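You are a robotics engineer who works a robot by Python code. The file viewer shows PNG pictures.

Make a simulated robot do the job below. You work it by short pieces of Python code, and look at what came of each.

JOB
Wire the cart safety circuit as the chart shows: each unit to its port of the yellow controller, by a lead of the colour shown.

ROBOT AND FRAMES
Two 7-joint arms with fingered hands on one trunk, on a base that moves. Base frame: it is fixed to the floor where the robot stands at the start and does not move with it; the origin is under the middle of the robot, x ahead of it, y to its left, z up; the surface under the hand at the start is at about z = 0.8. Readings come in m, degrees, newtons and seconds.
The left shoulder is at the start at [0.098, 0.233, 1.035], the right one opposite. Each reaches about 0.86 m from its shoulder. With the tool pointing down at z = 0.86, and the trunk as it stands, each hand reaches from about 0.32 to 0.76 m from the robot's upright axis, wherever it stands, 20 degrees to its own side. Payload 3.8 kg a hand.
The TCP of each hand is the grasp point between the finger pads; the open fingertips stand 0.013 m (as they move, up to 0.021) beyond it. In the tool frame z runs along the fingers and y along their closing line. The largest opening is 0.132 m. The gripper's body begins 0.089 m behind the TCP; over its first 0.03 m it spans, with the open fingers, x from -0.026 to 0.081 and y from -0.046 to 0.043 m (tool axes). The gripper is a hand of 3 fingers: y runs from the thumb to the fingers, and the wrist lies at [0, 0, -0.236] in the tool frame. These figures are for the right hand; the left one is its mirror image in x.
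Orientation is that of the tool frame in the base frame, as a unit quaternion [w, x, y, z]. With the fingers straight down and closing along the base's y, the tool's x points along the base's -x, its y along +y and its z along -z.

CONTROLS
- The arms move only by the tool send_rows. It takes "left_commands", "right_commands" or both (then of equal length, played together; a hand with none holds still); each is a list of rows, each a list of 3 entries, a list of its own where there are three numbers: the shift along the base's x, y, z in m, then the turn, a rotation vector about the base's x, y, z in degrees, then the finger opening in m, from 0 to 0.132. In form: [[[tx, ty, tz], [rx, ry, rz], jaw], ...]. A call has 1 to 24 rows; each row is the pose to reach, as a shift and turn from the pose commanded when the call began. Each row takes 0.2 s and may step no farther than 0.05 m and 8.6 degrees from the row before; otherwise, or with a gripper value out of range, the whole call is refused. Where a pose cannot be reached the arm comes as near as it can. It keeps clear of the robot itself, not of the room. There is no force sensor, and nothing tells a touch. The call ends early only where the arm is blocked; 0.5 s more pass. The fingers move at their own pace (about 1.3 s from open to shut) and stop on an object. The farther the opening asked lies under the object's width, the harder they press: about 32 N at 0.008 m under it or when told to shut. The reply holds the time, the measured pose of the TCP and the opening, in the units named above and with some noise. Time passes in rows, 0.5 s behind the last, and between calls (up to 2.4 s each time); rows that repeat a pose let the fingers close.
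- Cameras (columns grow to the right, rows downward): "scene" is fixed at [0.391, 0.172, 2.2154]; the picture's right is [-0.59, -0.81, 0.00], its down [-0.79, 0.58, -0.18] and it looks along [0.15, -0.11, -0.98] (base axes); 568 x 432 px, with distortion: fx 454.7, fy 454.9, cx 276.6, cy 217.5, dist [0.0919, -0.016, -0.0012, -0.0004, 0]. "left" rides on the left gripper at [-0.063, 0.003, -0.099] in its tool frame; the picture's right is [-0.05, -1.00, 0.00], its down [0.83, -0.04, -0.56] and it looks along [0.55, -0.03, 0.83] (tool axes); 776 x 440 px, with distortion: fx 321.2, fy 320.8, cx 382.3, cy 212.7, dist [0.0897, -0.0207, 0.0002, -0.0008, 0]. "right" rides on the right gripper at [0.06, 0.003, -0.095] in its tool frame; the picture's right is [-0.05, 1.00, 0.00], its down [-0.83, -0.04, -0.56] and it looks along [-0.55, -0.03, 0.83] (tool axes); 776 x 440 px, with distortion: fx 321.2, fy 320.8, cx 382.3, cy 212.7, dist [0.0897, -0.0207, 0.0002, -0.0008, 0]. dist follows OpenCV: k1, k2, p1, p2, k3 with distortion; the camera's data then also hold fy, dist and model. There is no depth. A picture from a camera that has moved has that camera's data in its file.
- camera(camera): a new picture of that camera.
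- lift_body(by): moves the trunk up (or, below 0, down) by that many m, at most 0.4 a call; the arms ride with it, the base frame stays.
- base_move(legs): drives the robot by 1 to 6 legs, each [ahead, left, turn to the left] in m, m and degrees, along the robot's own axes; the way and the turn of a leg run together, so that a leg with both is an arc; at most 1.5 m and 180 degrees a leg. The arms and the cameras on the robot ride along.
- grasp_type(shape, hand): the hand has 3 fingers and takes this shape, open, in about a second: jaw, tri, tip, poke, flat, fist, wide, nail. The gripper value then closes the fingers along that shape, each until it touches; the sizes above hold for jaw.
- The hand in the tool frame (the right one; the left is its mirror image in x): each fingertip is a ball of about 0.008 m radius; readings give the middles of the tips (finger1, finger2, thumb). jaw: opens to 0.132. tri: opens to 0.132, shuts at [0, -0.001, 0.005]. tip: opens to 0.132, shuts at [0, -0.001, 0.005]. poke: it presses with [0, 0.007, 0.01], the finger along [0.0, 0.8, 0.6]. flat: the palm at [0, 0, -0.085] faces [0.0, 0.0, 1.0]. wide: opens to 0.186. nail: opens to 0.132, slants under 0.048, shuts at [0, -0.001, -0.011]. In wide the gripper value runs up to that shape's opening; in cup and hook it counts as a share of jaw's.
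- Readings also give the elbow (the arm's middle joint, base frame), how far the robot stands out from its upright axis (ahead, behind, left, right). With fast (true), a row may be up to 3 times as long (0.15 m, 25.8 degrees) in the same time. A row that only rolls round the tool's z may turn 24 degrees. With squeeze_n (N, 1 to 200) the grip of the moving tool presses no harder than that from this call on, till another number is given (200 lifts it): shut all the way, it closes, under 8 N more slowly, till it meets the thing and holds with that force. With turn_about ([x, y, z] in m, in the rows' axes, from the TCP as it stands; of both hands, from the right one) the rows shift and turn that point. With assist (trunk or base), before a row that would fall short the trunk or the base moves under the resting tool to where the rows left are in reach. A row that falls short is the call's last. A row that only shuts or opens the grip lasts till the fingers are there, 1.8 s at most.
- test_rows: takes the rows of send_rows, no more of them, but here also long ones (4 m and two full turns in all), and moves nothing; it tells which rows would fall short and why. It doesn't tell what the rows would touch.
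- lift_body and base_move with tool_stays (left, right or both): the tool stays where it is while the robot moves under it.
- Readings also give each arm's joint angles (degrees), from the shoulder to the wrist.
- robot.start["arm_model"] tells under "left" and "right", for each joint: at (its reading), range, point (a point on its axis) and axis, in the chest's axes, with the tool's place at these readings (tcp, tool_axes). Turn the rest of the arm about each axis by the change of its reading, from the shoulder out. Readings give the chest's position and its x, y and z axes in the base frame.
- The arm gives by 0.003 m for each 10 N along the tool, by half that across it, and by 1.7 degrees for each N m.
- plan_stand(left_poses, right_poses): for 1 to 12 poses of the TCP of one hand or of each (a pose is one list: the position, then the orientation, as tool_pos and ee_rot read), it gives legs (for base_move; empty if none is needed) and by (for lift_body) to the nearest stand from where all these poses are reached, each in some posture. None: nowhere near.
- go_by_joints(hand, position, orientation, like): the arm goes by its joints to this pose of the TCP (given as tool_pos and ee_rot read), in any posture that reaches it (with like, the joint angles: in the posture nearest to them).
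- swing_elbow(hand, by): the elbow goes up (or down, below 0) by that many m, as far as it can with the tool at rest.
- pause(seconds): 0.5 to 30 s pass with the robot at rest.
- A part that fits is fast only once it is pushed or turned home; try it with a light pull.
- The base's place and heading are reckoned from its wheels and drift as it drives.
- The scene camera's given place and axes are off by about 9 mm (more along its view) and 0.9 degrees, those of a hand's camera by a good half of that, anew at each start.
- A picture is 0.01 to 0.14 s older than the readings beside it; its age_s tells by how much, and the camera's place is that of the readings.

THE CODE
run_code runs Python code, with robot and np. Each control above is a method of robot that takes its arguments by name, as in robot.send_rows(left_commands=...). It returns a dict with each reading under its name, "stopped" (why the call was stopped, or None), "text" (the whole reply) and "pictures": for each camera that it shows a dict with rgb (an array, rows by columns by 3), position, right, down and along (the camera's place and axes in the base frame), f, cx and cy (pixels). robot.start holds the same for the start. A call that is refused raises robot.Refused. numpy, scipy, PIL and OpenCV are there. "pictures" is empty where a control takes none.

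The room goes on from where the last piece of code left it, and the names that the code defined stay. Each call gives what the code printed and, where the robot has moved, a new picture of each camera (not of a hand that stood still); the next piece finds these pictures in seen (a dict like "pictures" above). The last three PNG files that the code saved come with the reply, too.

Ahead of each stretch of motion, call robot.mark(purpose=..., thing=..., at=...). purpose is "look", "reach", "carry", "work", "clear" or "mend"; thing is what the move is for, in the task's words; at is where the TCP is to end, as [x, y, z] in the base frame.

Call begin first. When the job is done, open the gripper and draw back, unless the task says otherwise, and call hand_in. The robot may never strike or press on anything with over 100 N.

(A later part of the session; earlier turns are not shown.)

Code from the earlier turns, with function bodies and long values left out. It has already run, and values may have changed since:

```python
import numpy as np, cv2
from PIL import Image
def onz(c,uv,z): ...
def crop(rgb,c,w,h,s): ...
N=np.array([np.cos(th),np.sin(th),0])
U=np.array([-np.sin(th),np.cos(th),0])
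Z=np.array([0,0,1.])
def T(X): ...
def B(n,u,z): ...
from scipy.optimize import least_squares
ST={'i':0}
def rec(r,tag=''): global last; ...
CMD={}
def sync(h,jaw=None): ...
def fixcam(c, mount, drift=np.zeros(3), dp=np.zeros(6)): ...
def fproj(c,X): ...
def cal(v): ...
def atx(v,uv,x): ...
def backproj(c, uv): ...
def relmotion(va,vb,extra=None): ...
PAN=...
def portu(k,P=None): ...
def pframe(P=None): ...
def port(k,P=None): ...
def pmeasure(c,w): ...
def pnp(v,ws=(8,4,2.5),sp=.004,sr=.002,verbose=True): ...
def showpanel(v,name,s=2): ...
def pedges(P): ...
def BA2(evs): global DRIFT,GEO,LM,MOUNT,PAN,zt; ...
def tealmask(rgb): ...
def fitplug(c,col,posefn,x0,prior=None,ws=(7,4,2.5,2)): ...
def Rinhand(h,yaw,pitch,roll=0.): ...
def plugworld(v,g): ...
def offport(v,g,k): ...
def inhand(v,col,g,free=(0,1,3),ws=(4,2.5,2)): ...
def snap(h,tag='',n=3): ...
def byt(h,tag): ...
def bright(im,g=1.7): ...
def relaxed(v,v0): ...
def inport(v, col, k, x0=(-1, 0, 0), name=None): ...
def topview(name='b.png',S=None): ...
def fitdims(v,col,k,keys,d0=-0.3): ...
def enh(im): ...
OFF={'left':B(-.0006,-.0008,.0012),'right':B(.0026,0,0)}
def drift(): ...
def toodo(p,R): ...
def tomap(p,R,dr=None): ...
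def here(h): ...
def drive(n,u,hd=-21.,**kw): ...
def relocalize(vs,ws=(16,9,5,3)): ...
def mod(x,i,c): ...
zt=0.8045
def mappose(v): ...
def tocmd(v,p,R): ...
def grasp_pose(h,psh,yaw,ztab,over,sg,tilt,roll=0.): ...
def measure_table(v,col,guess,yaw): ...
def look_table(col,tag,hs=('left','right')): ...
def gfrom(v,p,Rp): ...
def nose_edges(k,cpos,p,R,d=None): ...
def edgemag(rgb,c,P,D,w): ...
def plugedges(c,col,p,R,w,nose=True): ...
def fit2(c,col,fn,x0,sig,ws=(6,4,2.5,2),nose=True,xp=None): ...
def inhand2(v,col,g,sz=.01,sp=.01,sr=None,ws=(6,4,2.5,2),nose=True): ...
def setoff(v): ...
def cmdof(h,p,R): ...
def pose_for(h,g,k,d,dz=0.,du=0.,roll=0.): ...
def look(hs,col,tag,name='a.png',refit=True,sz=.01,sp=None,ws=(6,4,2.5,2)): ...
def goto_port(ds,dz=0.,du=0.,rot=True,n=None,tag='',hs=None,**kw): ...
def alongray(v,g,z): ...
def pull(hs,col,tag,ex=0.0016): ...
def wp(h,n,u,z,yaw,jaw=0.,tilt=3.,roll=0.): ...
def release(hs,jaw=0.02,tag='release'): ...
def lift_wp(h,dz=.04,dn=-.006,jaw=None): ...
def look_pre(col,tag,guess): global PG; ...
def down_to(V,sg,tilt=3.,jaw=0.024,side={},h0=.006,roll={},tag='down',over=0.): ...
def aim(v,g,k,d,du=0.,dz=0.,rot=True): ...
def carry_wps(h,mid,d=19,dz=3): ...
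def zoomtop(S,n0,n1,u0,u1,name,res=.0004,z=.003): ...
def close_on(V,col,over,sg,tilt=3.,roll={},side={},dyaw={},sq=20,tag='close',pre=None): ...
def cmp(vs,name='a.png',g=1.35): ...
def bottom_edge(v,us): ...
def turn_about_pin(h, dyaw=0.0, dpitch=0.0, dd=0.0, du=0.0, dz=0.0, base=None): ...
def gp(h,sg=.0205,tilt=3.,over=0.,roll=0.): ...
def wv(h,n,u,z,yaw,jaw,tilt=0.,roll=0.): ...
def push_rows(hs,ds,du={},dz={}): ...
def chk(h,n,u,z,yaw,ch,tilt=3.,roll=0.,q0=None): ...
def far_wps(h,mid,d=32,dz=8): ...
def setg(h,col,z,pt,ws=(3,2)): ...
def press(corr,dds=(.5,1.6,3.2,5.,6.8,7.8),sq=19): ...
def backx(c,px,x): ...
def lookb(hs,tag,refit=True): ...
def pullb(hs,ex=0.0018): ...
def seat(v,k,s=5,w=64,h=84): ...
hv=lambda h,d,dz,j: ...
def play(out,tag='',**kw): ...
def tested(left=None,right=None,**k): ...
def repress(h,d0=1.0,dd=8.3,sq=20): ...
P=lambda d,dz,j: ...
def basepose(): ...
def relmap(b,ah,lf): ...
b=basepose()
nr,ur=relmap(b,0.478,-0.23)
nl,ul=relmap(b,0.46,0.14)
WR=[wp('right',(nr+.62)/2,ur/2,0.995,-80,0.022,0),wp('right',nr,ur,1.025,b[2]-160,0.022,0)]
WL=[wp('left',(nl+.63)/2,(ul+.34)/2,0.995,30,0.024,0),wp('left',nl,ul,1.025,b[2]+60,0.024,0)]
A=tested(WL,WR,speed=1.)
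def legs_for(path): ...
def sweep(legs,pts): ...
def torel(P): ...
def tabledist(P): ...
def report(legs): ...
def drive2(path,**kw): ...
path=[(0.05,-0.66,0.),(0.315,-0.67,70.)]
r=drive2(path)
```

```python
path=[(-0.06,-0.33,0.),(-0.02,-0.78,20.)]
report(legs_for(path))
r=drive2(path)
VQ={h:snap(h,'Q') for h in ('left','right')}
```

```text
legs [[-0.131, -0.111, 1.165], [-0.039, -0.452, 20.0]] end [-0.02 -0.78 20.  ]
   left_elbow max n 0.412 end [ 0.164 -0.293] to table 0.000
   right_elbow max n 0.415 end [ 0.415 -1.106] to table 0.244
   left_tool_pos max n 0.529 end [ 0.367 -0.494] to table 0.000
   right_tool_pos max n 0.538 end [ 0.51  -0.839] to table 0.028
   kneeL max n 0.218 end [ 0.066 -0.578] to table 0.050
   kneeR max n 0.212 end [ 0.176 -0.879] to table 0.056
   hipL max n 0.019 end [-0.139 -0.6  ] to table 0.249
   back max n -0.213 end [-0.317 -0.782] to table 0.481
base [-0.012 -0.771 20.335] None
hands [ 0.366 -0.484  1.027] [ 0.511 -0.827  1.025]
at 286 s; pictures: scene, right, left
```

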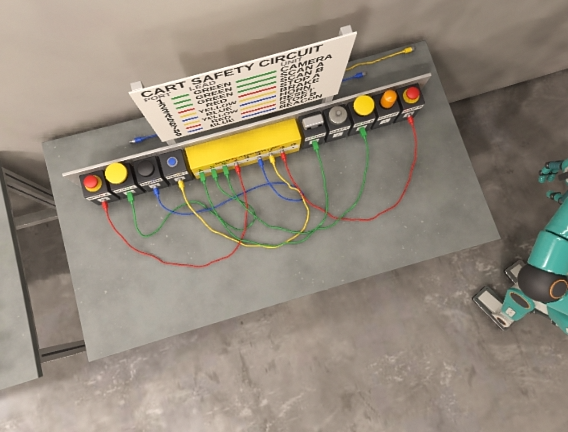

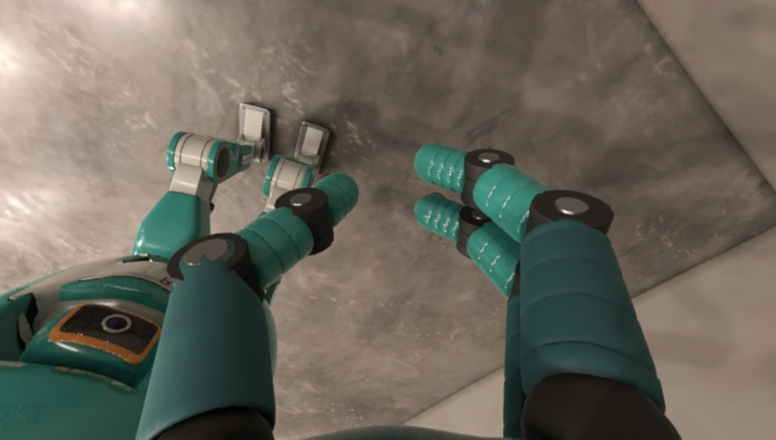

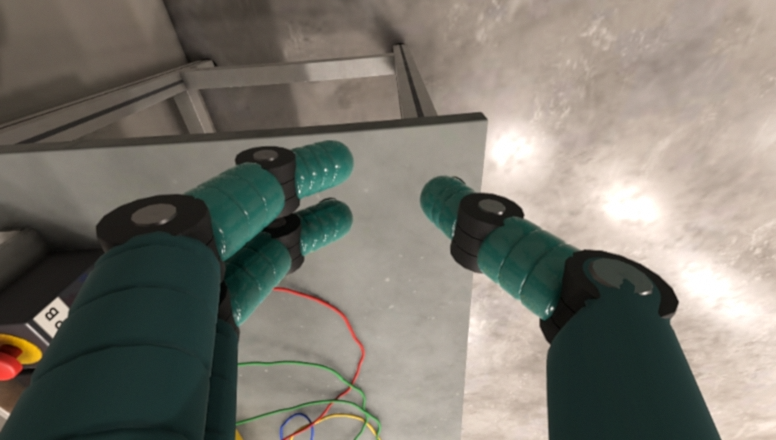

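```python
v=VQ['left']; v['dp']=np.zeros(6); cl=cal(v)
for nm,px,z in (('table corner',(487,119),zt),('edge',(240,139),zt),('edge',(5,153),zt),('front edge',(463,435),zt),('front leg foot L',(393,45),0.),('front leg foot R',(406,43),0.),('rear foot',(213,61),0.),('bar',(300,64),.15),('bar',(300,64),.2),('wall foot',(165,10),0.),('wall foot',(187,58),0.)):
    print(nm,T(onz(cl,px,z)).round(3))
Image.fromarray(bright(crop(v['rgb'],(330,80),360,160,4),1.3)).save('a.png')
```

```text
table corner [[ 0.272 -0.432  0.804]]
edge [[ 0.521 -0.439  0.804]]
edge [[ 0.753 -0.446  0.804]]
front edge [[0.284 0.23  0.804]]
front leg foot L [[ 0.349 -0.414  0.   ]]
front leg foot R [[ 0.309 -0.415  0.   ]]
rear foot [[ 0.912 -0.425  0.   ]]
bar [[ 0.609 -0.413  0.15 ]]
bar [[ 0.596 -0.42   0.2  ]]
wall foot [[ 0.989 -0.562  0.   ]]
wall foot [[ 0.987 -0.44   0.   ]]
at 286 s; pictures: a.png
```

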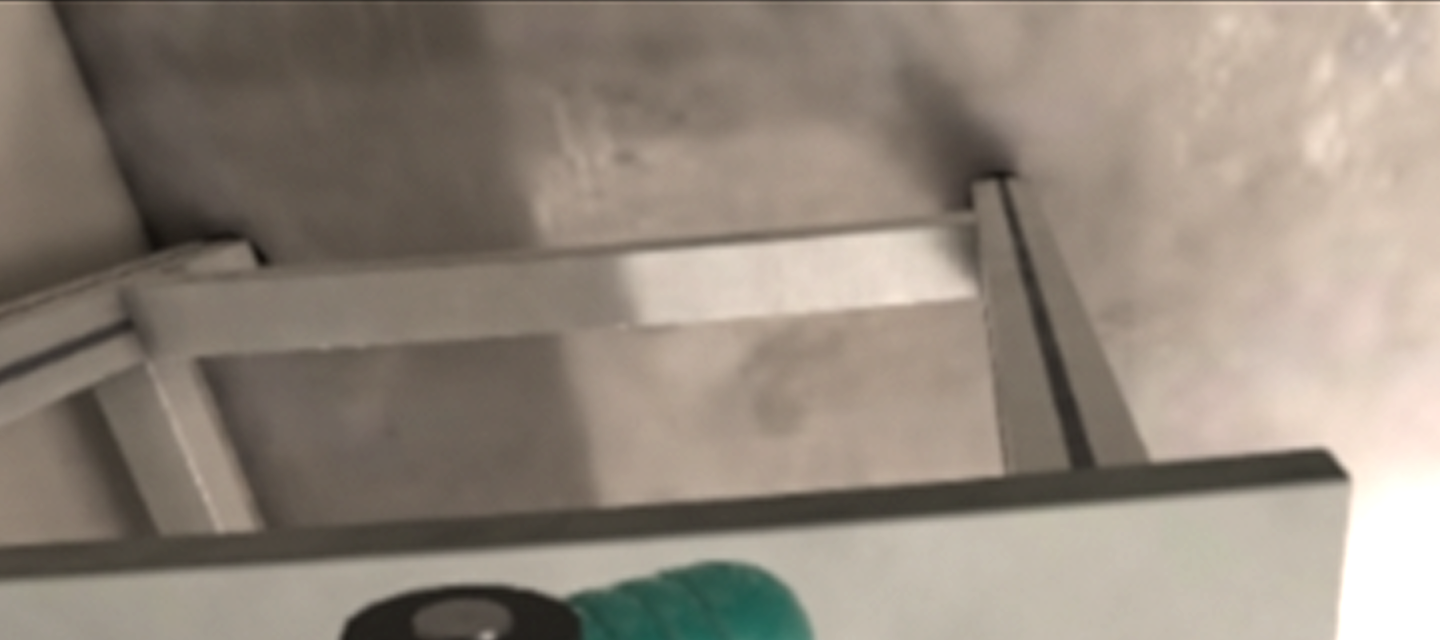

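```python
DRIFT[ST['i']]=DRIFT[ST['i']]+np.r_[(N*-.004+U*-.007)[:2],0]
path=[(0.335,-0.722,80.)]
report(legs_for(path))
r=drive2(path)
VQ={h:snap(h,'Q') for h in ('left','right')}
```

```text
legs [[0.28, -0.244, 59.665]] end [ 0.335 -0.722 80.   ]
   left_elbow max n 0.151 end [-0.001 -0.323] to table 0.117
   right_elbow max n 0.830 end [ 0.83  -0.514] to table 0.071
   left_tool_pos max n 0.366 end [ 0.278 -0.251] to table 0.000
   right_tool_pos max n 0.667 end [ 0.647 -0.299] to table 0.000
   kneeL max n 0.204 end [ 0.204 -0.546] to table 0.122
   kneeR max n 0.519 end [ 0.519 -0.602] to table 0.159
   hipL max n 0.120 end [ 0.12  -0.735] to table 0.327
   back max n 0.188 end [ 0.188 -0.98 ] to table 0.543
base [ 0.325 -0.72  81.335] None
hands [ 0.252 -0.245  1.027] [ 0.624 -0.282  1.025]
at 289 s; pictures: scene, right, left
```

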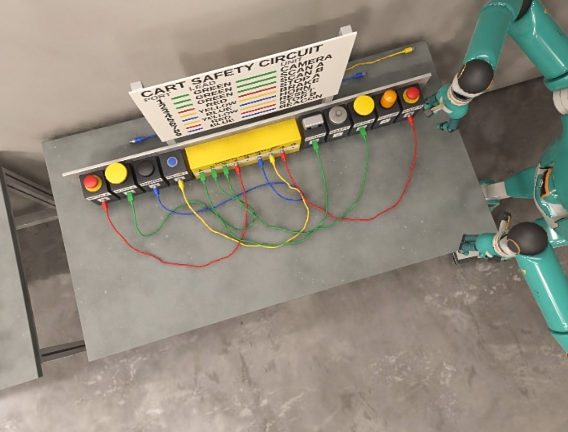

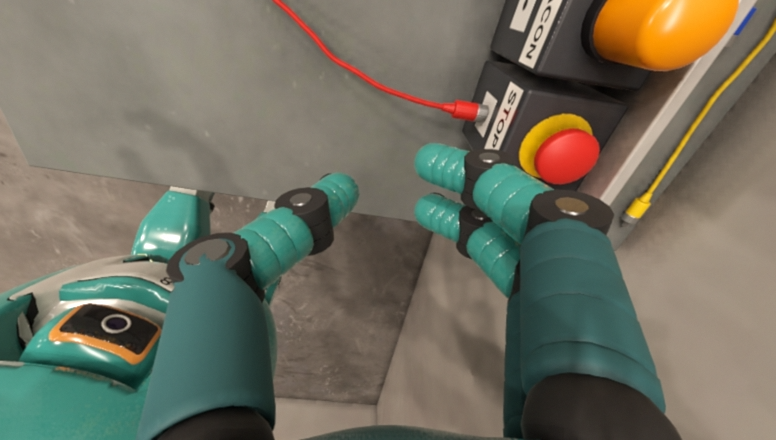

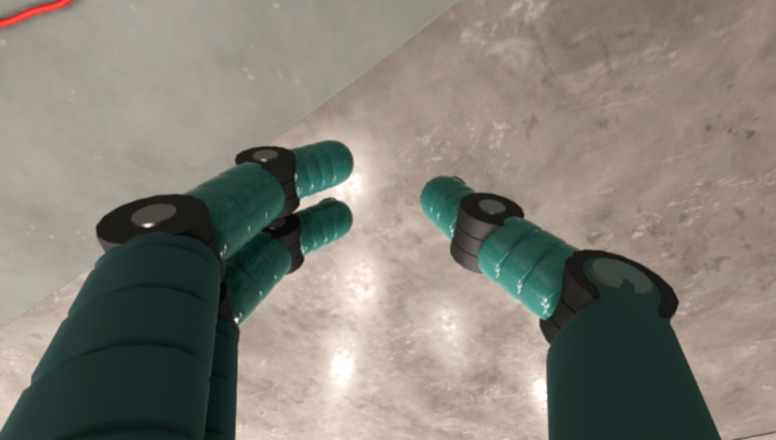

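```python
def loc_points(obs,lines=()):
    s_=obs[0][0]['stand']; d0=DRIFT[s_].copy()
    def f(x):
        r=[]
        for v,P,px in obs: r+=list(fproj(fixcam(v,MOUNT[v['hand']],d0+x*1e-3,np.zeros(6)),np.array([P]))[0]-px)
        for v,px,z,nrm,off in lines: r.append((onz(fixcam(v,MOUNT[v['hand']],d0+x*1e-3,np.zeros(6)),px,z)[0]@nrm-off)*1e3*.7)
        return np.r_[r,x/[30,30,30]]
    s=least_squares(f,np.zeros(3),loss='soft_l1',f_scale=2.); DRIFT[s_]=d0+s.x*1e-3; print('drift change',s.x.round(1),'res',s.fun[:-3].round(1),'base',basepose().round(3))
o,Rp=pframe(); vr_=VQ['right']; vl_=VQ['left']
obs=[(vr_,port('BEACON'),(522,12)),(vr_,port('STOPB')-Rp[:,0]*.019,(466,110)),(vr_,B(0.268,-0.44,zt),(28,165)),(vr_,B(0.9406,-0.386,zt+.007),(638,207))]
fe=Rp[:,0]; off=B(0.268,-0.44,zt)@fe
loc_points(obs,[(vl_,(455,5),zt,fe,off),(vl_,(3,327),zt,fe,off)])
for v in VQ.values(): v['dp']=np.zeros(6)
cr=cal(vr_); X,_=pedges(PAN); im=cv2.resize(bright(vr_['rgb'],1.2),None,fx=2,fy=2,interpolation=cv2.INTER_CUBIC)
Xs=X[T(X)[:,1]<-0.17]
for p in fproj(cr,Xs)*2+.5: cv2.circle(im,(int(p[0]),int(p[1])),1,(0,255,255),-1)
for P in (B(0.907,-0.2056,.8115),B(0.9406,-0.388,.8115),B(0.794,-0.366,.935),B(0.959,-0.452,zt)):
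    p=fproj(cr,P[None])[0]*2; cv2.circle(im,(int(p[0]),int(p[1])),5,(255,0,255),1)
Image.fromarray(im).save('a.png')
for px in [(432,232),(400,340),(381,400)]: print('wall foot',T(onz(cr,px,0.)).round(3))
print(here('right'),here('left'),T(tomap(np.array(last['right_elbow']),np.eye(3))[0]))
```

```text
drift change [ 3.9 -5.7 -0.3] res [ 2.9 -6.2 -2.4  1.3 -0.1  1.3 -2.4  1.2 -2.2  0.2] base [ 0.33  -0.724 81.318]
wall foot [[ 0.967 -1.051  0.   ]]
wall foot [[ 0.967 -1.843  0.   ]]
wall foot [[ 0.956 -2.505  0.   ]]
[ 0.6292 -0.2859  1.025 ] [ 0.2579 -0.2493  1.0267] [ 0.8206 -0.4947  1.1652]
at 289 s; pictures: a.png
```

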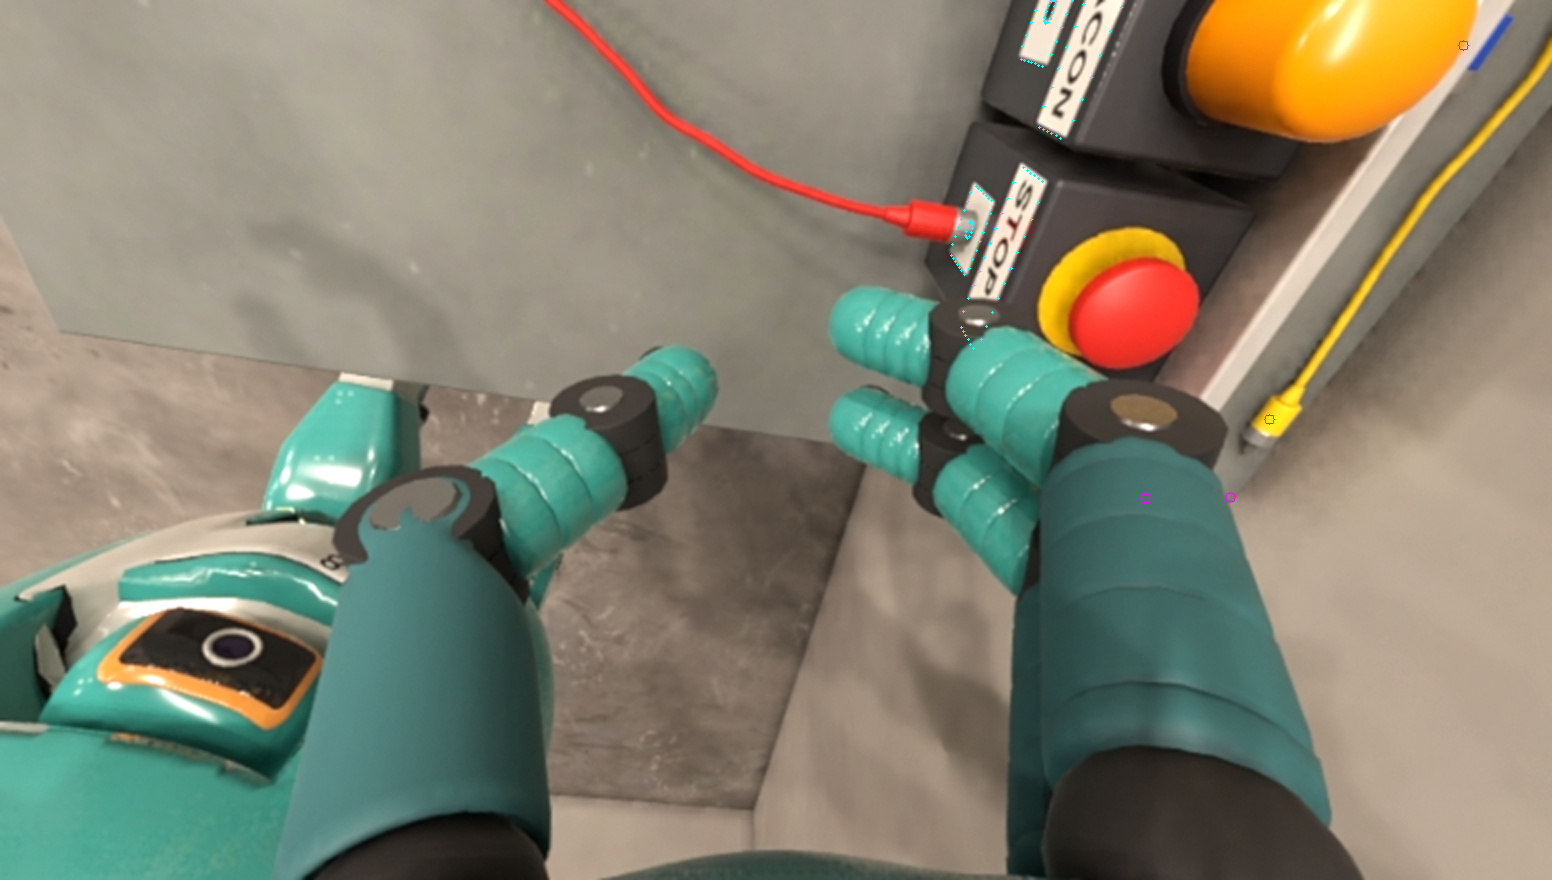

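```python
h='right'
WR=[wp(h,0.76,-0.265,1.028,-85,0.022,0,2),wp(h,0.865,-0.235,1.005,-89,0.022,1,4),wp(h,0.895,-0.200,0.94,-90,0.022,1,4),wp(h,0.901,-0.188,0.878,-90,0.022,1,4)]
A=tested(None,WR,speed=.8)
r=play(A,'pre'); print(T(tomap(np.array(r['right_elbow']),np.eye(3))[0]))
V=look_pre('blue','pre',{h:(B(0.907,-0.206,zt+.007),-90)})
```

```text
pre right rows 12 cmd [ 0.8987 -0.1788  0.878 ] read [ 0.8987 -0.1785  0.8758] open 0.0228 q [117.  77. -82.  54.  96. -94.  84.]
[ 0.8312 -0.4732  1.0909]
  right on table [ 910.4 -221.8  811.8] -90.0 free [ 910.5 -223.1  809.3  -90.2] tool [ 902.7 -185.8  876.6]
at 292 s; pictures: scene, right, a.png
```

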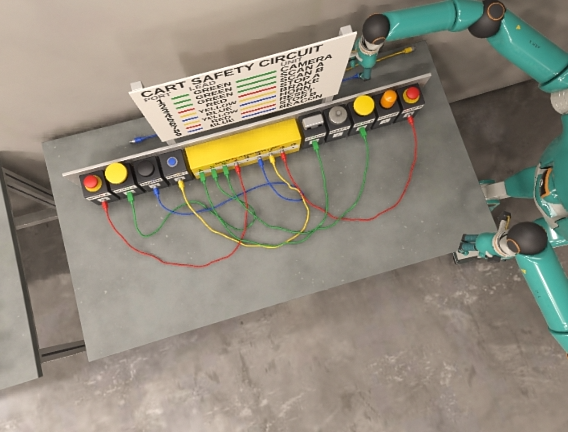

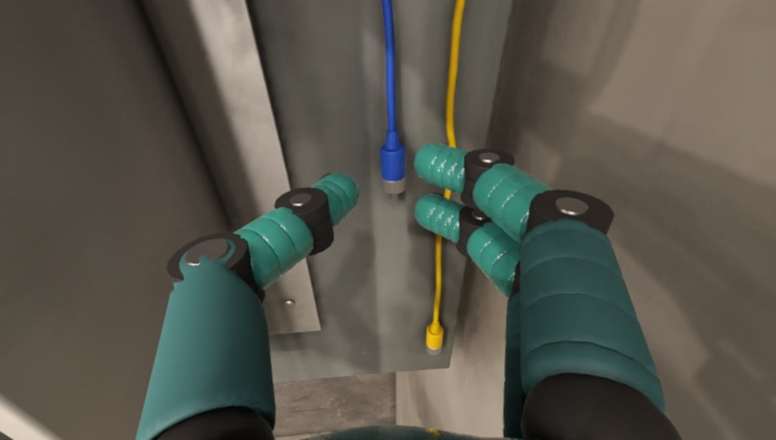

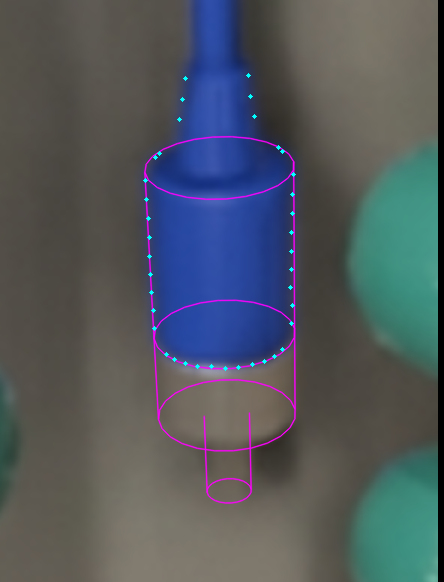

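```python
v=V['right']; cr=cal(v)
for nm,px,z in (('plate edge',(246,0),zt+.004),('plate edge',(289,180),zt+.004),('plate corner',(320,330),zt+.004),('screw',(290,301),zt+.005),('back edge',(513,3),zt),('back edge',(487,140),zt),('corner',(449,368),zt),('right edge',(280,381),zt),('wall foot',(396,375),0.),('wall foot',(396,425),0.),('yellow cord',(460,3),zt+.002),('yellow cord',(451,120),zt+.002),('yellow cord',(439,260),zt+.002),('yellow plug',(434,337),zt+.007),('plate inner',(135,0),zt+.004)):
    print(nm,T(onz(cr,px,z)).round(4))
Image.fromarray(bright(v['rgb'],1.6)).resize((1552,880),Image.LANCZOS).save('a.png')
```

```text
plate edge [[ 0.8483 -0.1222  0.8085]]
plate edge [[ 0.8464 -0.2122  0.8085]]
plate corner [[ 0.8418 -0.3639  0.8085]]
screw [[ 0.8244 -0.3215  0.8095]]
back edge [[ 0.9701 -0.1295  0.8045]]
back edge [[ 0.9686 -0.197   0.8045]]
corner [[ 0.9632 -0.4511  0.8045]]
right edge [[ 0.7889 -0.4452  0.8045]]
wall foot [[ 0.9519 -1.9635  0.    ]]
wall foot [[ 0.937  -2.5749 -0.    ]]
yellow cord [[ 0.9444 -0.1276  0.8065]]
yellow cord [[ 0.9451 -0.1821  0.8065]]
yellow cord [[ 0.9445 -0.2927  0.8065]]
yellow plug [[ 0.9433 -0.3844  0.8115]]
plate inner [[ 0.8028 -0.1214  0.8085]]
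at 292 s; pictures: a.png
```

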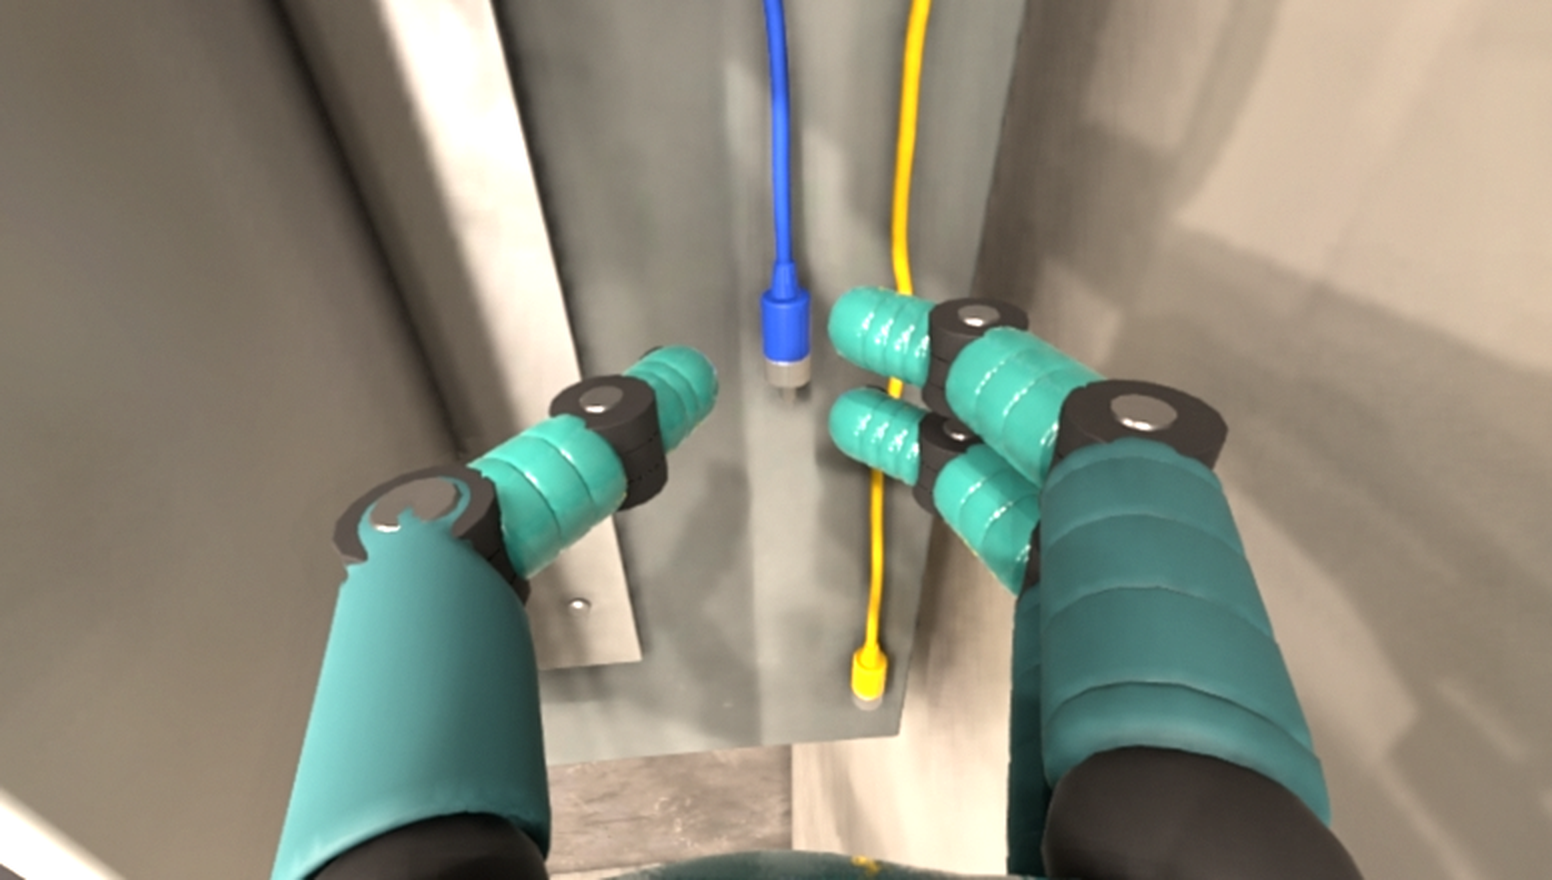

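```python
r=down_to(V,0.0203,3.,0.022,h0=.007,roll={'right':3.})
V=look_table('blue','tab',('right',))
```

```text
down right rows 3 cmd [ 0.9065 -0.1942  0.8265] read [ 0.906  -0.1952  0.8239] open 0.0228 q [110.  79. -82.  57.  98. -89.  86.]
  right on table [ 910.7 -220.4  811.8] -90.1 free [ 910.7 -222.3  809.   -90.2] tool [ 909.6 -202.3  825.3]
at 293 s; pictures: scene, right, a.png
```

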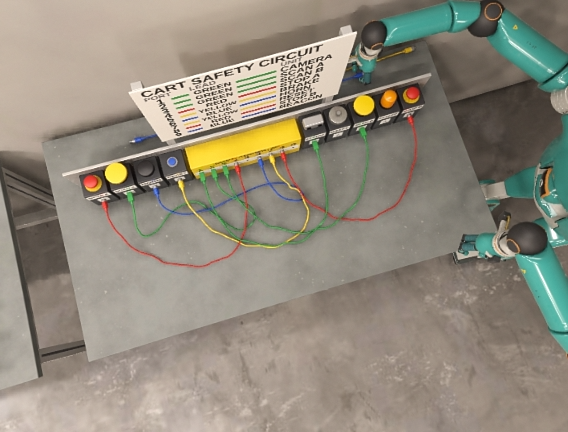

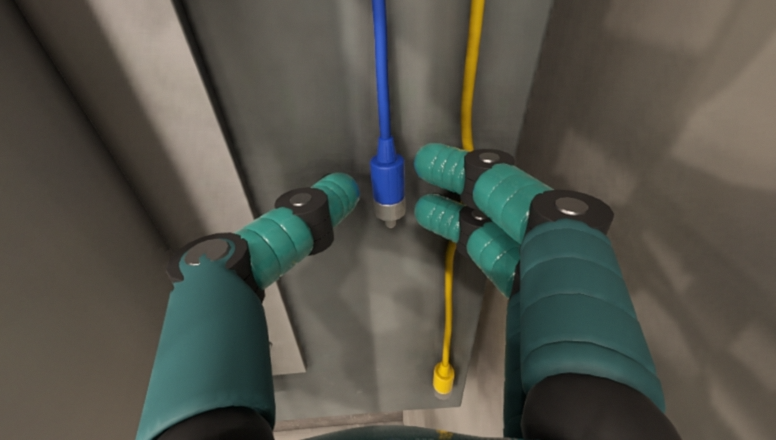

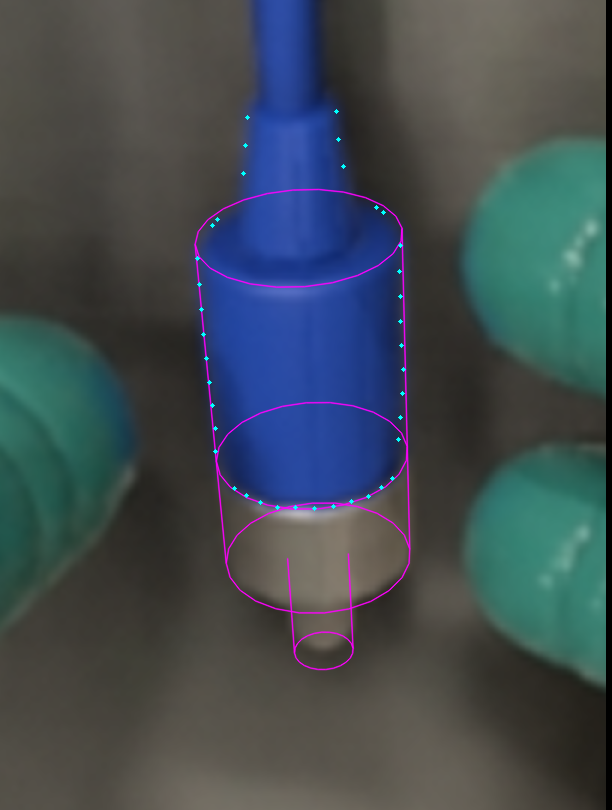

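```python
V2=close_on(V,'blue',0.003,0.0203,3.,roll={'right':3.},sq=8); VC=dict(V2)
```

```text
close right rows 4 cmd [ 0.9079 -0.1918  0.8164] read [ 0.9073 -0.1928  0.815 ] open 0.0095 q [109.  78. -82.  57.  98. -88.  85.]
  right [[0.0118, 0.0113, 0.0051], [-0.0123, 0.0117, 0.0046], [-0.0001, -0.0133, 0.0031]] expected [-19.7   0.7   6.7  -0.1   3.2  -3. ] fit [-20.7  -2.3   6.7  -4.6   3.2  -3. ] free z [-22.    8.5] 0.9 tool z 817.5 read z 0.815 tool-cmd [-0.6  0.5  1.1] before [ 0.6  1.1 -1.2]
at 295 s; pictures: scene, right, a.png
```

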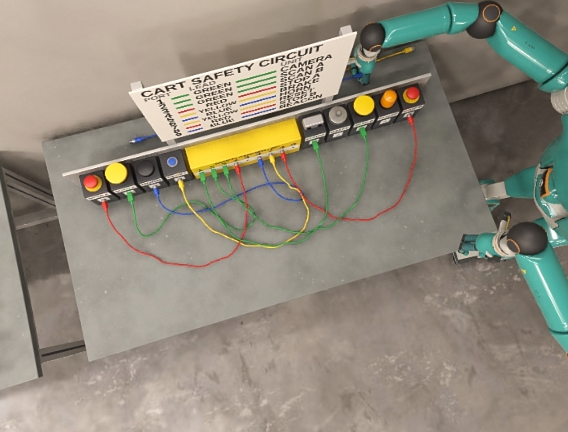

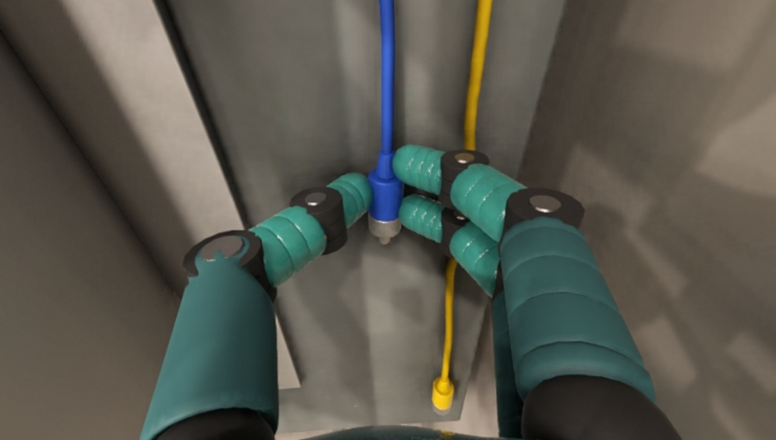

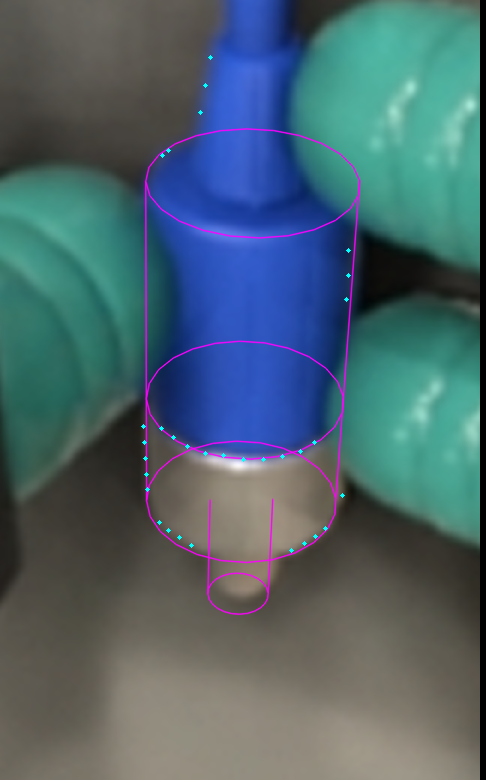

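```python
h='right'
p,R,_=CMD[h]
robot.mark(purpose='carry',thing='blue lead, drawing it out from behind the panel',at=[float(x) for x in wp(h,0.875,-1.06,0.90,-90)[0]])
WR=[(p+Z*.014-U*.004,R,0.),wp(h,0.90,-0.27,0.855,-89,0,3,3),wp(h,0.89,-0.45,0.872,-88,0,3,3),wp(h,0.885,-0.63,0.88,-88,0,3,3)]
A=tested(None,WR,speed=.7); A[h]=[[p+Z*.002,R,0.]]+A[h]
r=play(A,'draw'); print(r['right_fingertips'],T(tomap(np.array(r['right_elbow']),np.eye(3))[0]))
path=[(0.372,-0.722,20.)]
report(legs_for(path))
v=snap(h,'draw'); cmp([VC[h],v],'a.png')
```

```text
Traceback (most recent call last):
  File "code171", line 5, in <module>
    A=tested(None,WR,speed=.7); A[h]=[[p+Z*.002,R,0.]]+A[h]
  File "code151", line 16, in tested
    assert t.startswith('every row'),t
           ~~~~~~~~~~~~^^^^^^^^^^^^^
AssertionError: right hand would fall short: row 14, 15, 16 (row 14: joint 2 at its end (1 is at the shoulder); short by 0.026 m and 0.0 degrees; another posture of the arm reaches the last pose; with assist the robot looks for a place from which the rows are in reach)
right fingertips at the last pose, as now bent (base frame): [[0.627, -0.878, 0.874], [0.621, -0.901, 0.876], [0.6, -0.881, 0.876]]
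at 295 s; pictures: scene
```

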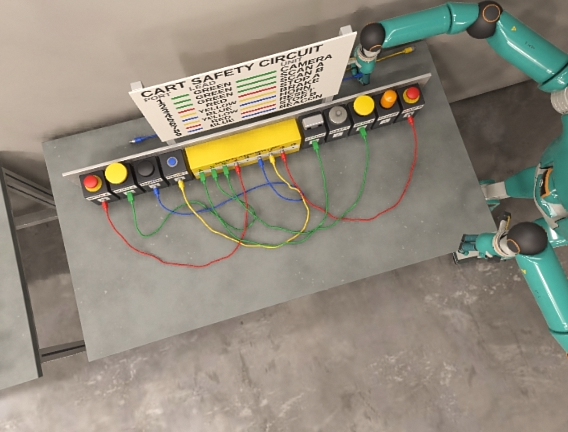

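```python
WR=[(p+Z*.014-U*.004,R,0.),wp(h,0.90,-0.27,0.855,-89,0,3,3),wp(h,0.888,-0.49,0.875,-88,0,3,3)]
A=tested(None,WR,speed=.7); A[h]=[[p+Z*.002,R,0.]]+A[h]
r=play(A,'draw'); print(r['right_fingertips'],T(tomap(np.array(r['right_elbow']),np.eye(3))[0]))
path=[(0.372,-0.722,20.)]
report(legs_for(path))
v=snap(h,'draw'); cmp([VC[h],v],'a.png')
```

```text
draw right rows 12 cmd [ 0.8828 -0.4818  0.8762] read [ 0.8831 -0.4823  0.8737] open 0.0093 q [113. 134. -85. 120. 104. -87.  91.]
[[0.0112, 0.0102, 0.0053], [-0.0123, 0.0117, 0.0046], [0.0006, -0.0141, 0.0044]] [ 0.8625 -0.7789  1.1319]
legs [[0.029, -0.032, -61.418]] end [ 0.372 -0.722 20.   ]
   left_elbow max n 0.551 end [ 0.551 -0.228] to table 0.000
   right_elbow max n 0.861 end [ 0.578 -1.215] to table 0.363
   left_tool_pos max n 0.754 end [ 0.754 -0.432] to table 0.000
   right_tool_pos max n 0.950 end [ 0.842 -1.1  ] to table 0.078
   kneeL max n 0.458 end [ 0.458 -0.52 ] to table 0.055
   kneeR max n 0.577 end [ 0.568 -0.821] to table 0.165
   hipL max n 0.253 end [ 0.253 -0.542] to table 0.100
   back max n 0.178 end [ 0.075 -0.724] to table 0.341
at 298 s; pictures: scene, right, a.png
```

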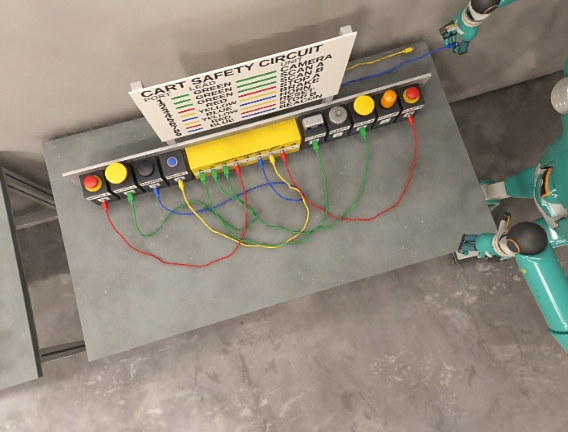

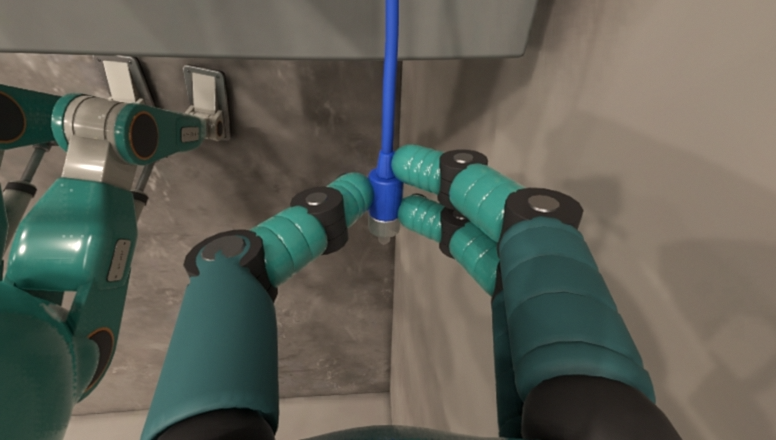

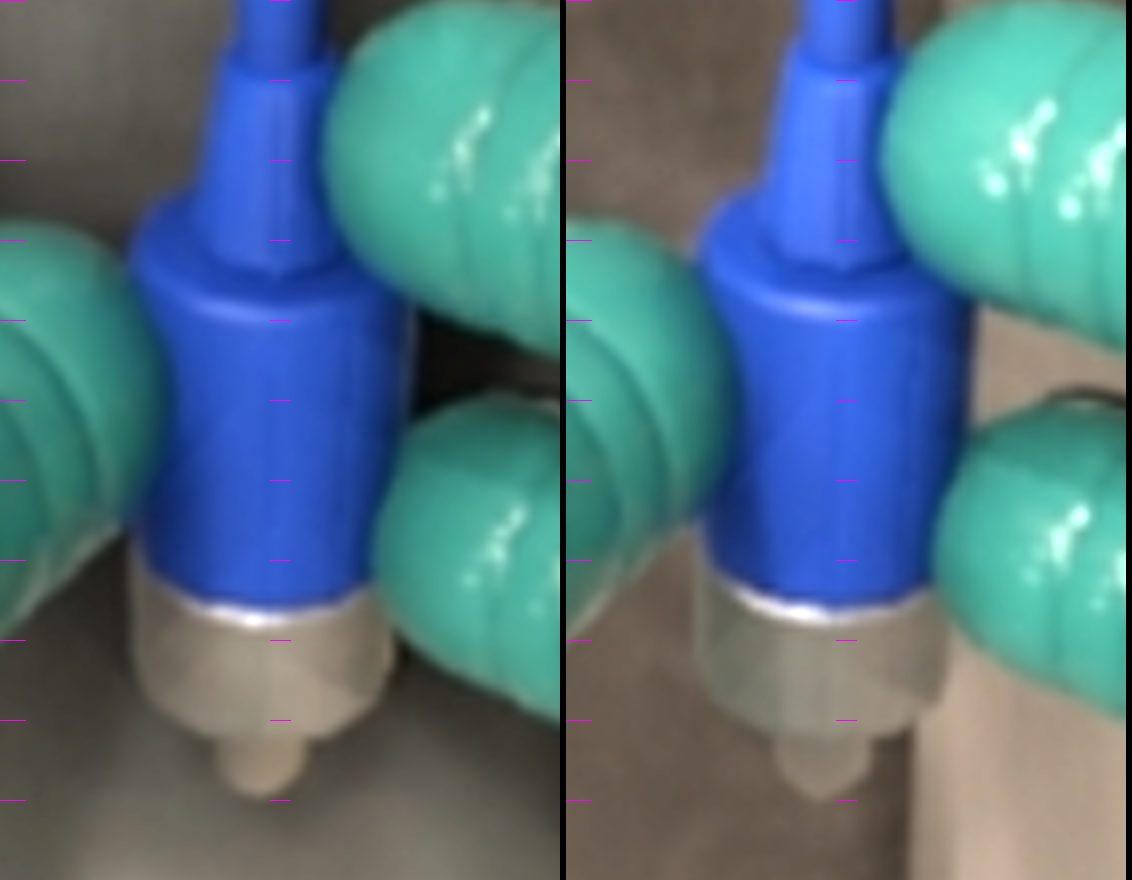

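```python
path=[(0.338,-0.720,24.)]
report(legs_for(path))
r=drive2(path,tool_stays='right'); print(r['right_fingertips'],r['right_joint angles'],T(tomap(np.array(r['right_elbow']),np.eye(3))[0]))
VQ={h:snap(h,'R') for h in ('left','right')}
```

```text
legs [[0.008, -0.003, -57.418]] end [ 0.338 -0.72  24.   ]
   left_elbow max n 0.482 end [ 0.482 -0.214] to table 0.000
   right_elbow max n 0.859 end [ 0.578 -1.198] to table 0.362
   left_tool_pos max n 0.699 end [ 0.699 -0.404] to table 0.000
   right_tool_pos max n 0.937 end [ 0.834 -1.064] to table 0.076
   kneeL max n 0.410 end [ 0.41  -0.513] to table 0.058
   kneeR max n 0.554 end [ 0.54  -0.805] to table 0.165
   hipL max n 0.207 end [ 0.207 -0.548] to table 0.122
   back max n 0.177 end [ 0.042 -0.743] to table 0.376
base [ 0.334 -0.725 23.918] None
hands [ 0.701 -0.41   1.026] [ 0.889 -0.495  0.876]
[[0.0112, 0.0102, 0.0053], [-0.0123, 0.0117, 0.0046], [0.0006, -0.0141, 0.0044]] [126.9, 34.5, -78.5, 66.1, 95.7, -95.1, 81.3] [ 0.8125 -0.7759  1.0917]
at 306 s; pictures: scene, right, left
```

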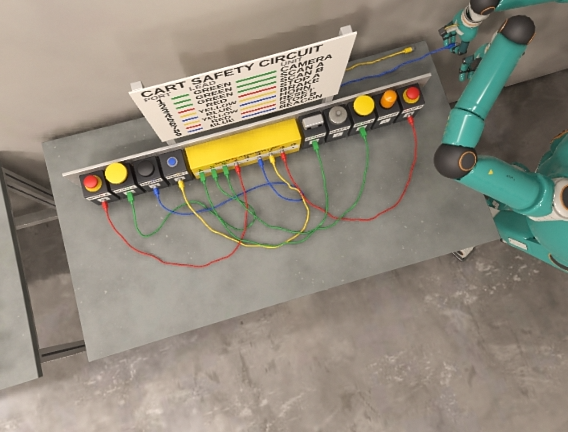

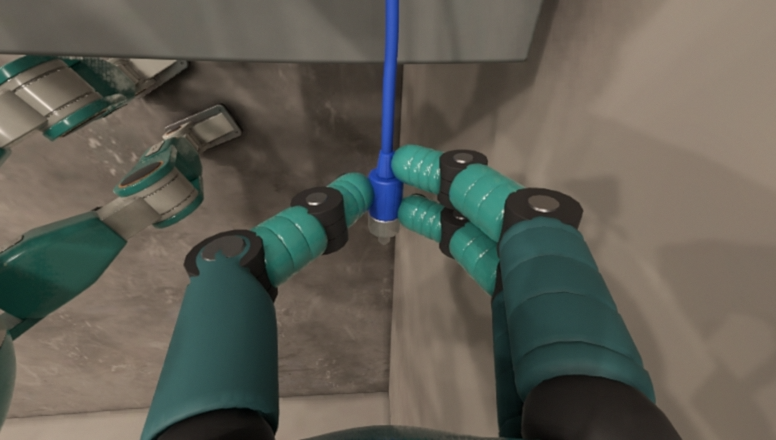

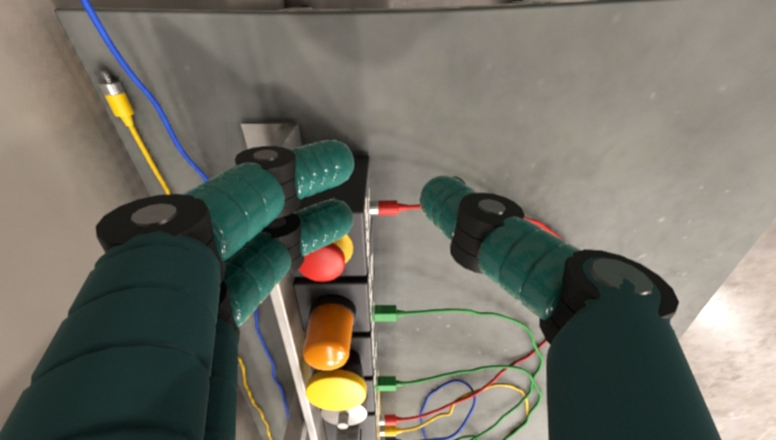

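```python
vl_=VQ['left']; vr_=VQ['right']
obs=[(vl_,port('STOPB')-Rp[:,0]*.019,(389,208)),(vl_,port('SCANB')-Rp[:,0]*.0134,(386,313)),(vl_,port('CAMERA')-Rp[:,0]*.0134,(386,384)),(vl_,B(0.963,-0.451,zt),(56,11)),(vl_,B(0.9433,-0.3844,zt+.007),(120,106)),(vr_,B(0.963,-0.451,zt),(527,61))]
loc_points(obs)
print(here('right'),here('left'))
hr=here('right')
WR=[wp('right',0.883,-0.66,0.885,-88,0,3,3),wp('right',0.878,-0.86,0.895,-88,0,3,3),wp('right',0.872,-1.04,0.90,-88,0,3,3)]
WL=[wp('left',0.74,-0.405,1.02,85,0.024,0),wp('left',0.85,-0.40,0.985,88,0.024,2),wp('left',0.885,-0.385,0.905,89,0.024,3,-2)]
A=tested(WL,WR,speed=.65)
print([round(float(np.linalg.norm((a[0]-b[0])[:2])),2) for a,b in zip(A['left'],A['right'])])
r=play(A,'draw'); print(r['right_fingertips'],T(tomap(np.array(r['right_elbow']),np.eye(3))[0]))
```

```text
drift change [-15.1  -1.2  20.6] res [-0.1 -1.1 -1.3 -1.  -0.4 -1.5 -0.5  4.  -1.2 -2.8 -2.6 -1.7] base [ 0.339 -0.727 25.098]
[ 0.8892 -0.4853  0.8759] [ 0.7001 -0.4042  1.0256]
[0.21, 0.22, 0.23, 0.25, 0.26, 0.28, 0.3, 0.32, 0.34, 0.37, 0.39, 0.42, 0.45, 0.48, 0.51, 0.55, 0.58, 0.61, 0.64, 0.66]
draw left rows 20 cmd [ 0.8828 -0.3853  0.905 ] read [ 0.8816 -0.3852  0.9057] open 0.0243 q [129.  42. -81.  62.  98. -94.  23.]
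draw right rows 20 cmd [ 0.8515 -1.0397  0.9   ] read [ 0.8502 -1.0412  0.897 ] open 0.0093 q [111. 130. -79. 118. 105. -87.  37.]
[[0.0112, 0.0102, 0.0053], [-0.0123, 0.0117, 0.0046], [0.0006, -0.0141, 0.0044]] [ 0.6066 -1.1932  1.1357]
at 311 s; pictures: scene, right, left
```

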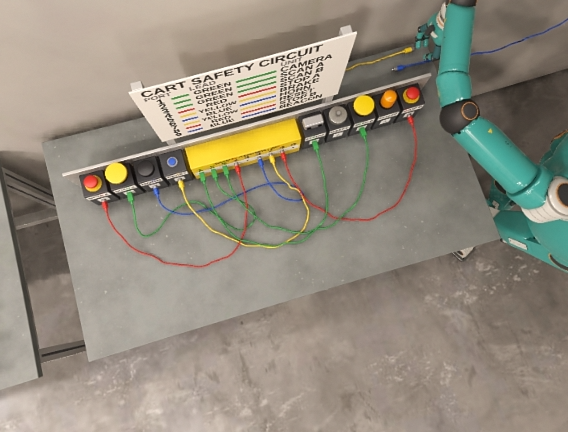

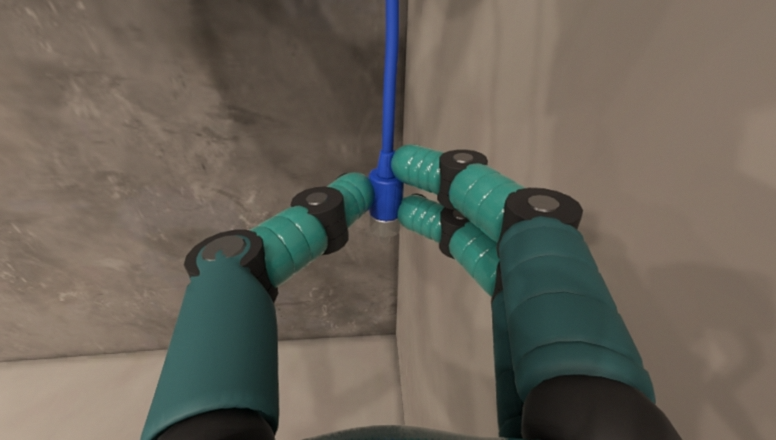

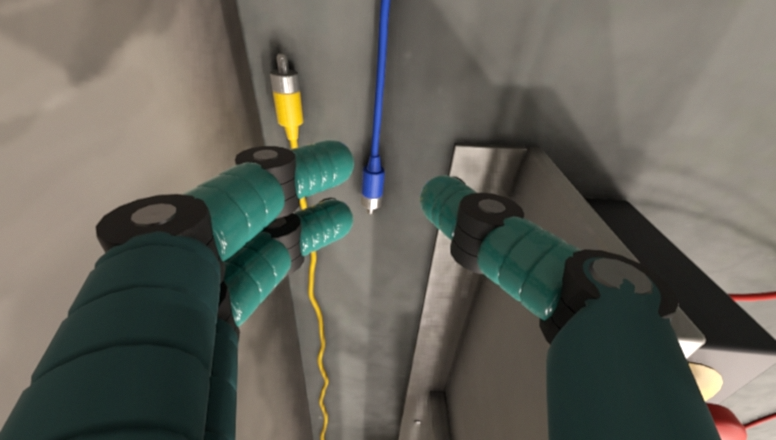

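```python
h='left'
v=snap(h,'x'); v['dp']=np.zeros(6); g=onz(cal(v),(373,184),zt+.007)[0]; print(T(g))
V=look_pre('blue','pre',{h:(g,89)})
ps,y,_=V[h]['plug']; assert T(ps)[0]<0.91
robot.mark(purpose='reach',thing='blue lead, far plug',at=[float(x) for x in gp(h)[0]])
r=down_to(V,0.0203,3.,0.024,h0=.007,roll={'left':-2.})
V=look_table('blue','tab',(h,))
```

```text
[ 0.894  -0.3349  0.8115]
  left on table [ 888.9 -328.4  811.8] 89.6 free [ 888.8 -325.2  806.4   89.8] tool [ 884.8 -384.8  904.6]
down left rows 4 cmd [ 0.8881 -0.3497  0.8255] read [ 0.8879 -0.35    0.825 ] open 0.0243 q [121.  43. -82.  62.  95. -87.  21.]
  left on table [ 888.4 -327.9  811.8] 90.5 free [ 888.3 -327.2  810.7   90.6] tool [ 890.7 -349.4  825.9]
at 321 s; pictures: scene, left, a.png
```

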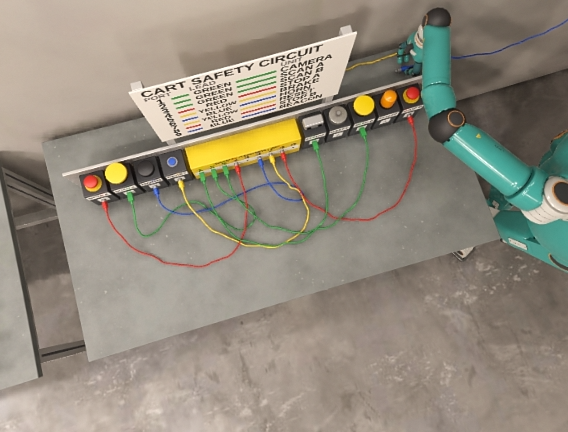

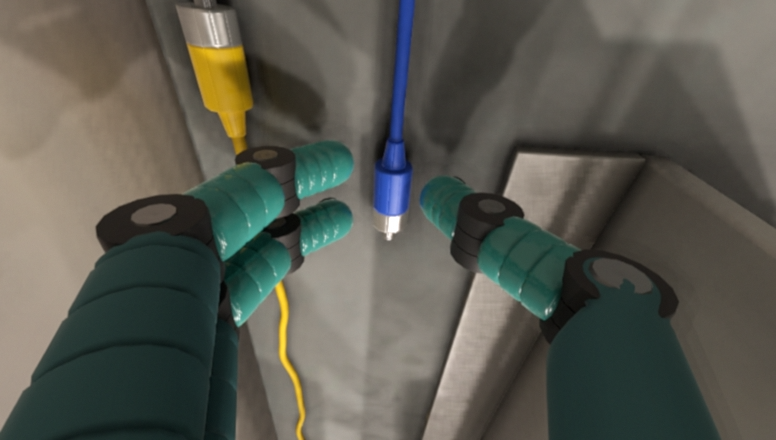

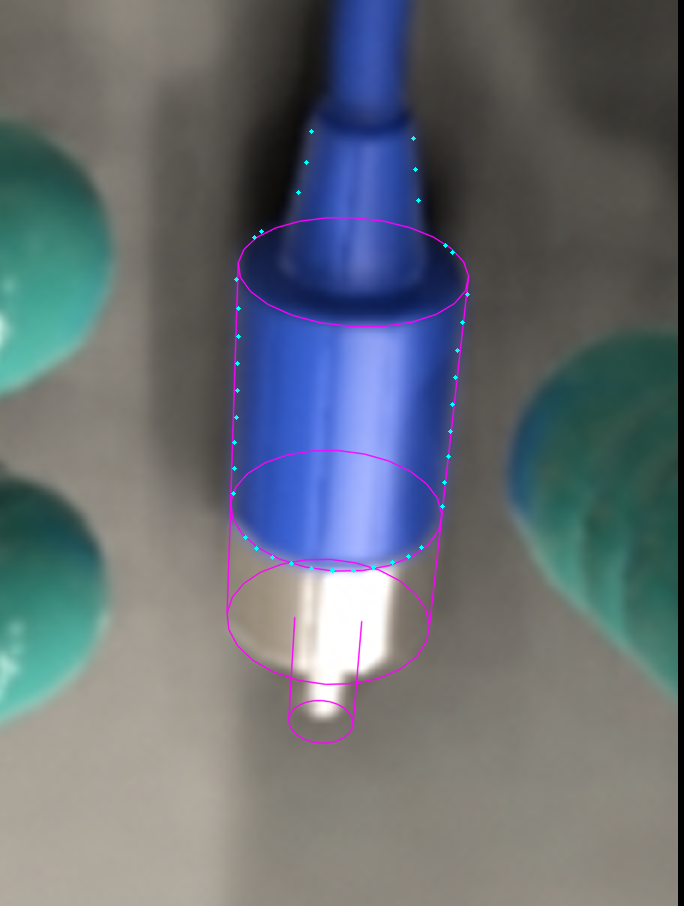

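```python
V2=close_on(V,'blue',0.003,0.0203,3.,roll={'left':-2.},sq=8); VC['left']=V2['left']
```

```text
close left rows 4 cmd [ 0.8863 -0.3487  0.8148] read [ 0.8862 -0.3497  0.8141] open 0.0093 q [120.  43. -82.  63.  94. -86.  22.]
  left [[-0.0112, 0.0108, 0.005], [0.0113, 0.0134, 0.0048], [0.0001, -0.0128, 0.0037]] expected [20.1  0.7  5.2  0.3  3.1  2.1] fit [19.9 -1.5  5.2  3.3  3.1  2.1] free z [21.1  7. ] 1.0 tool z 815.9 read z 0.8141 tool-cmd [0.2 0.1 1.1] before [ 1.4 -0.2  0.3]
at 323 s; pictures: scene, left, a.png
```

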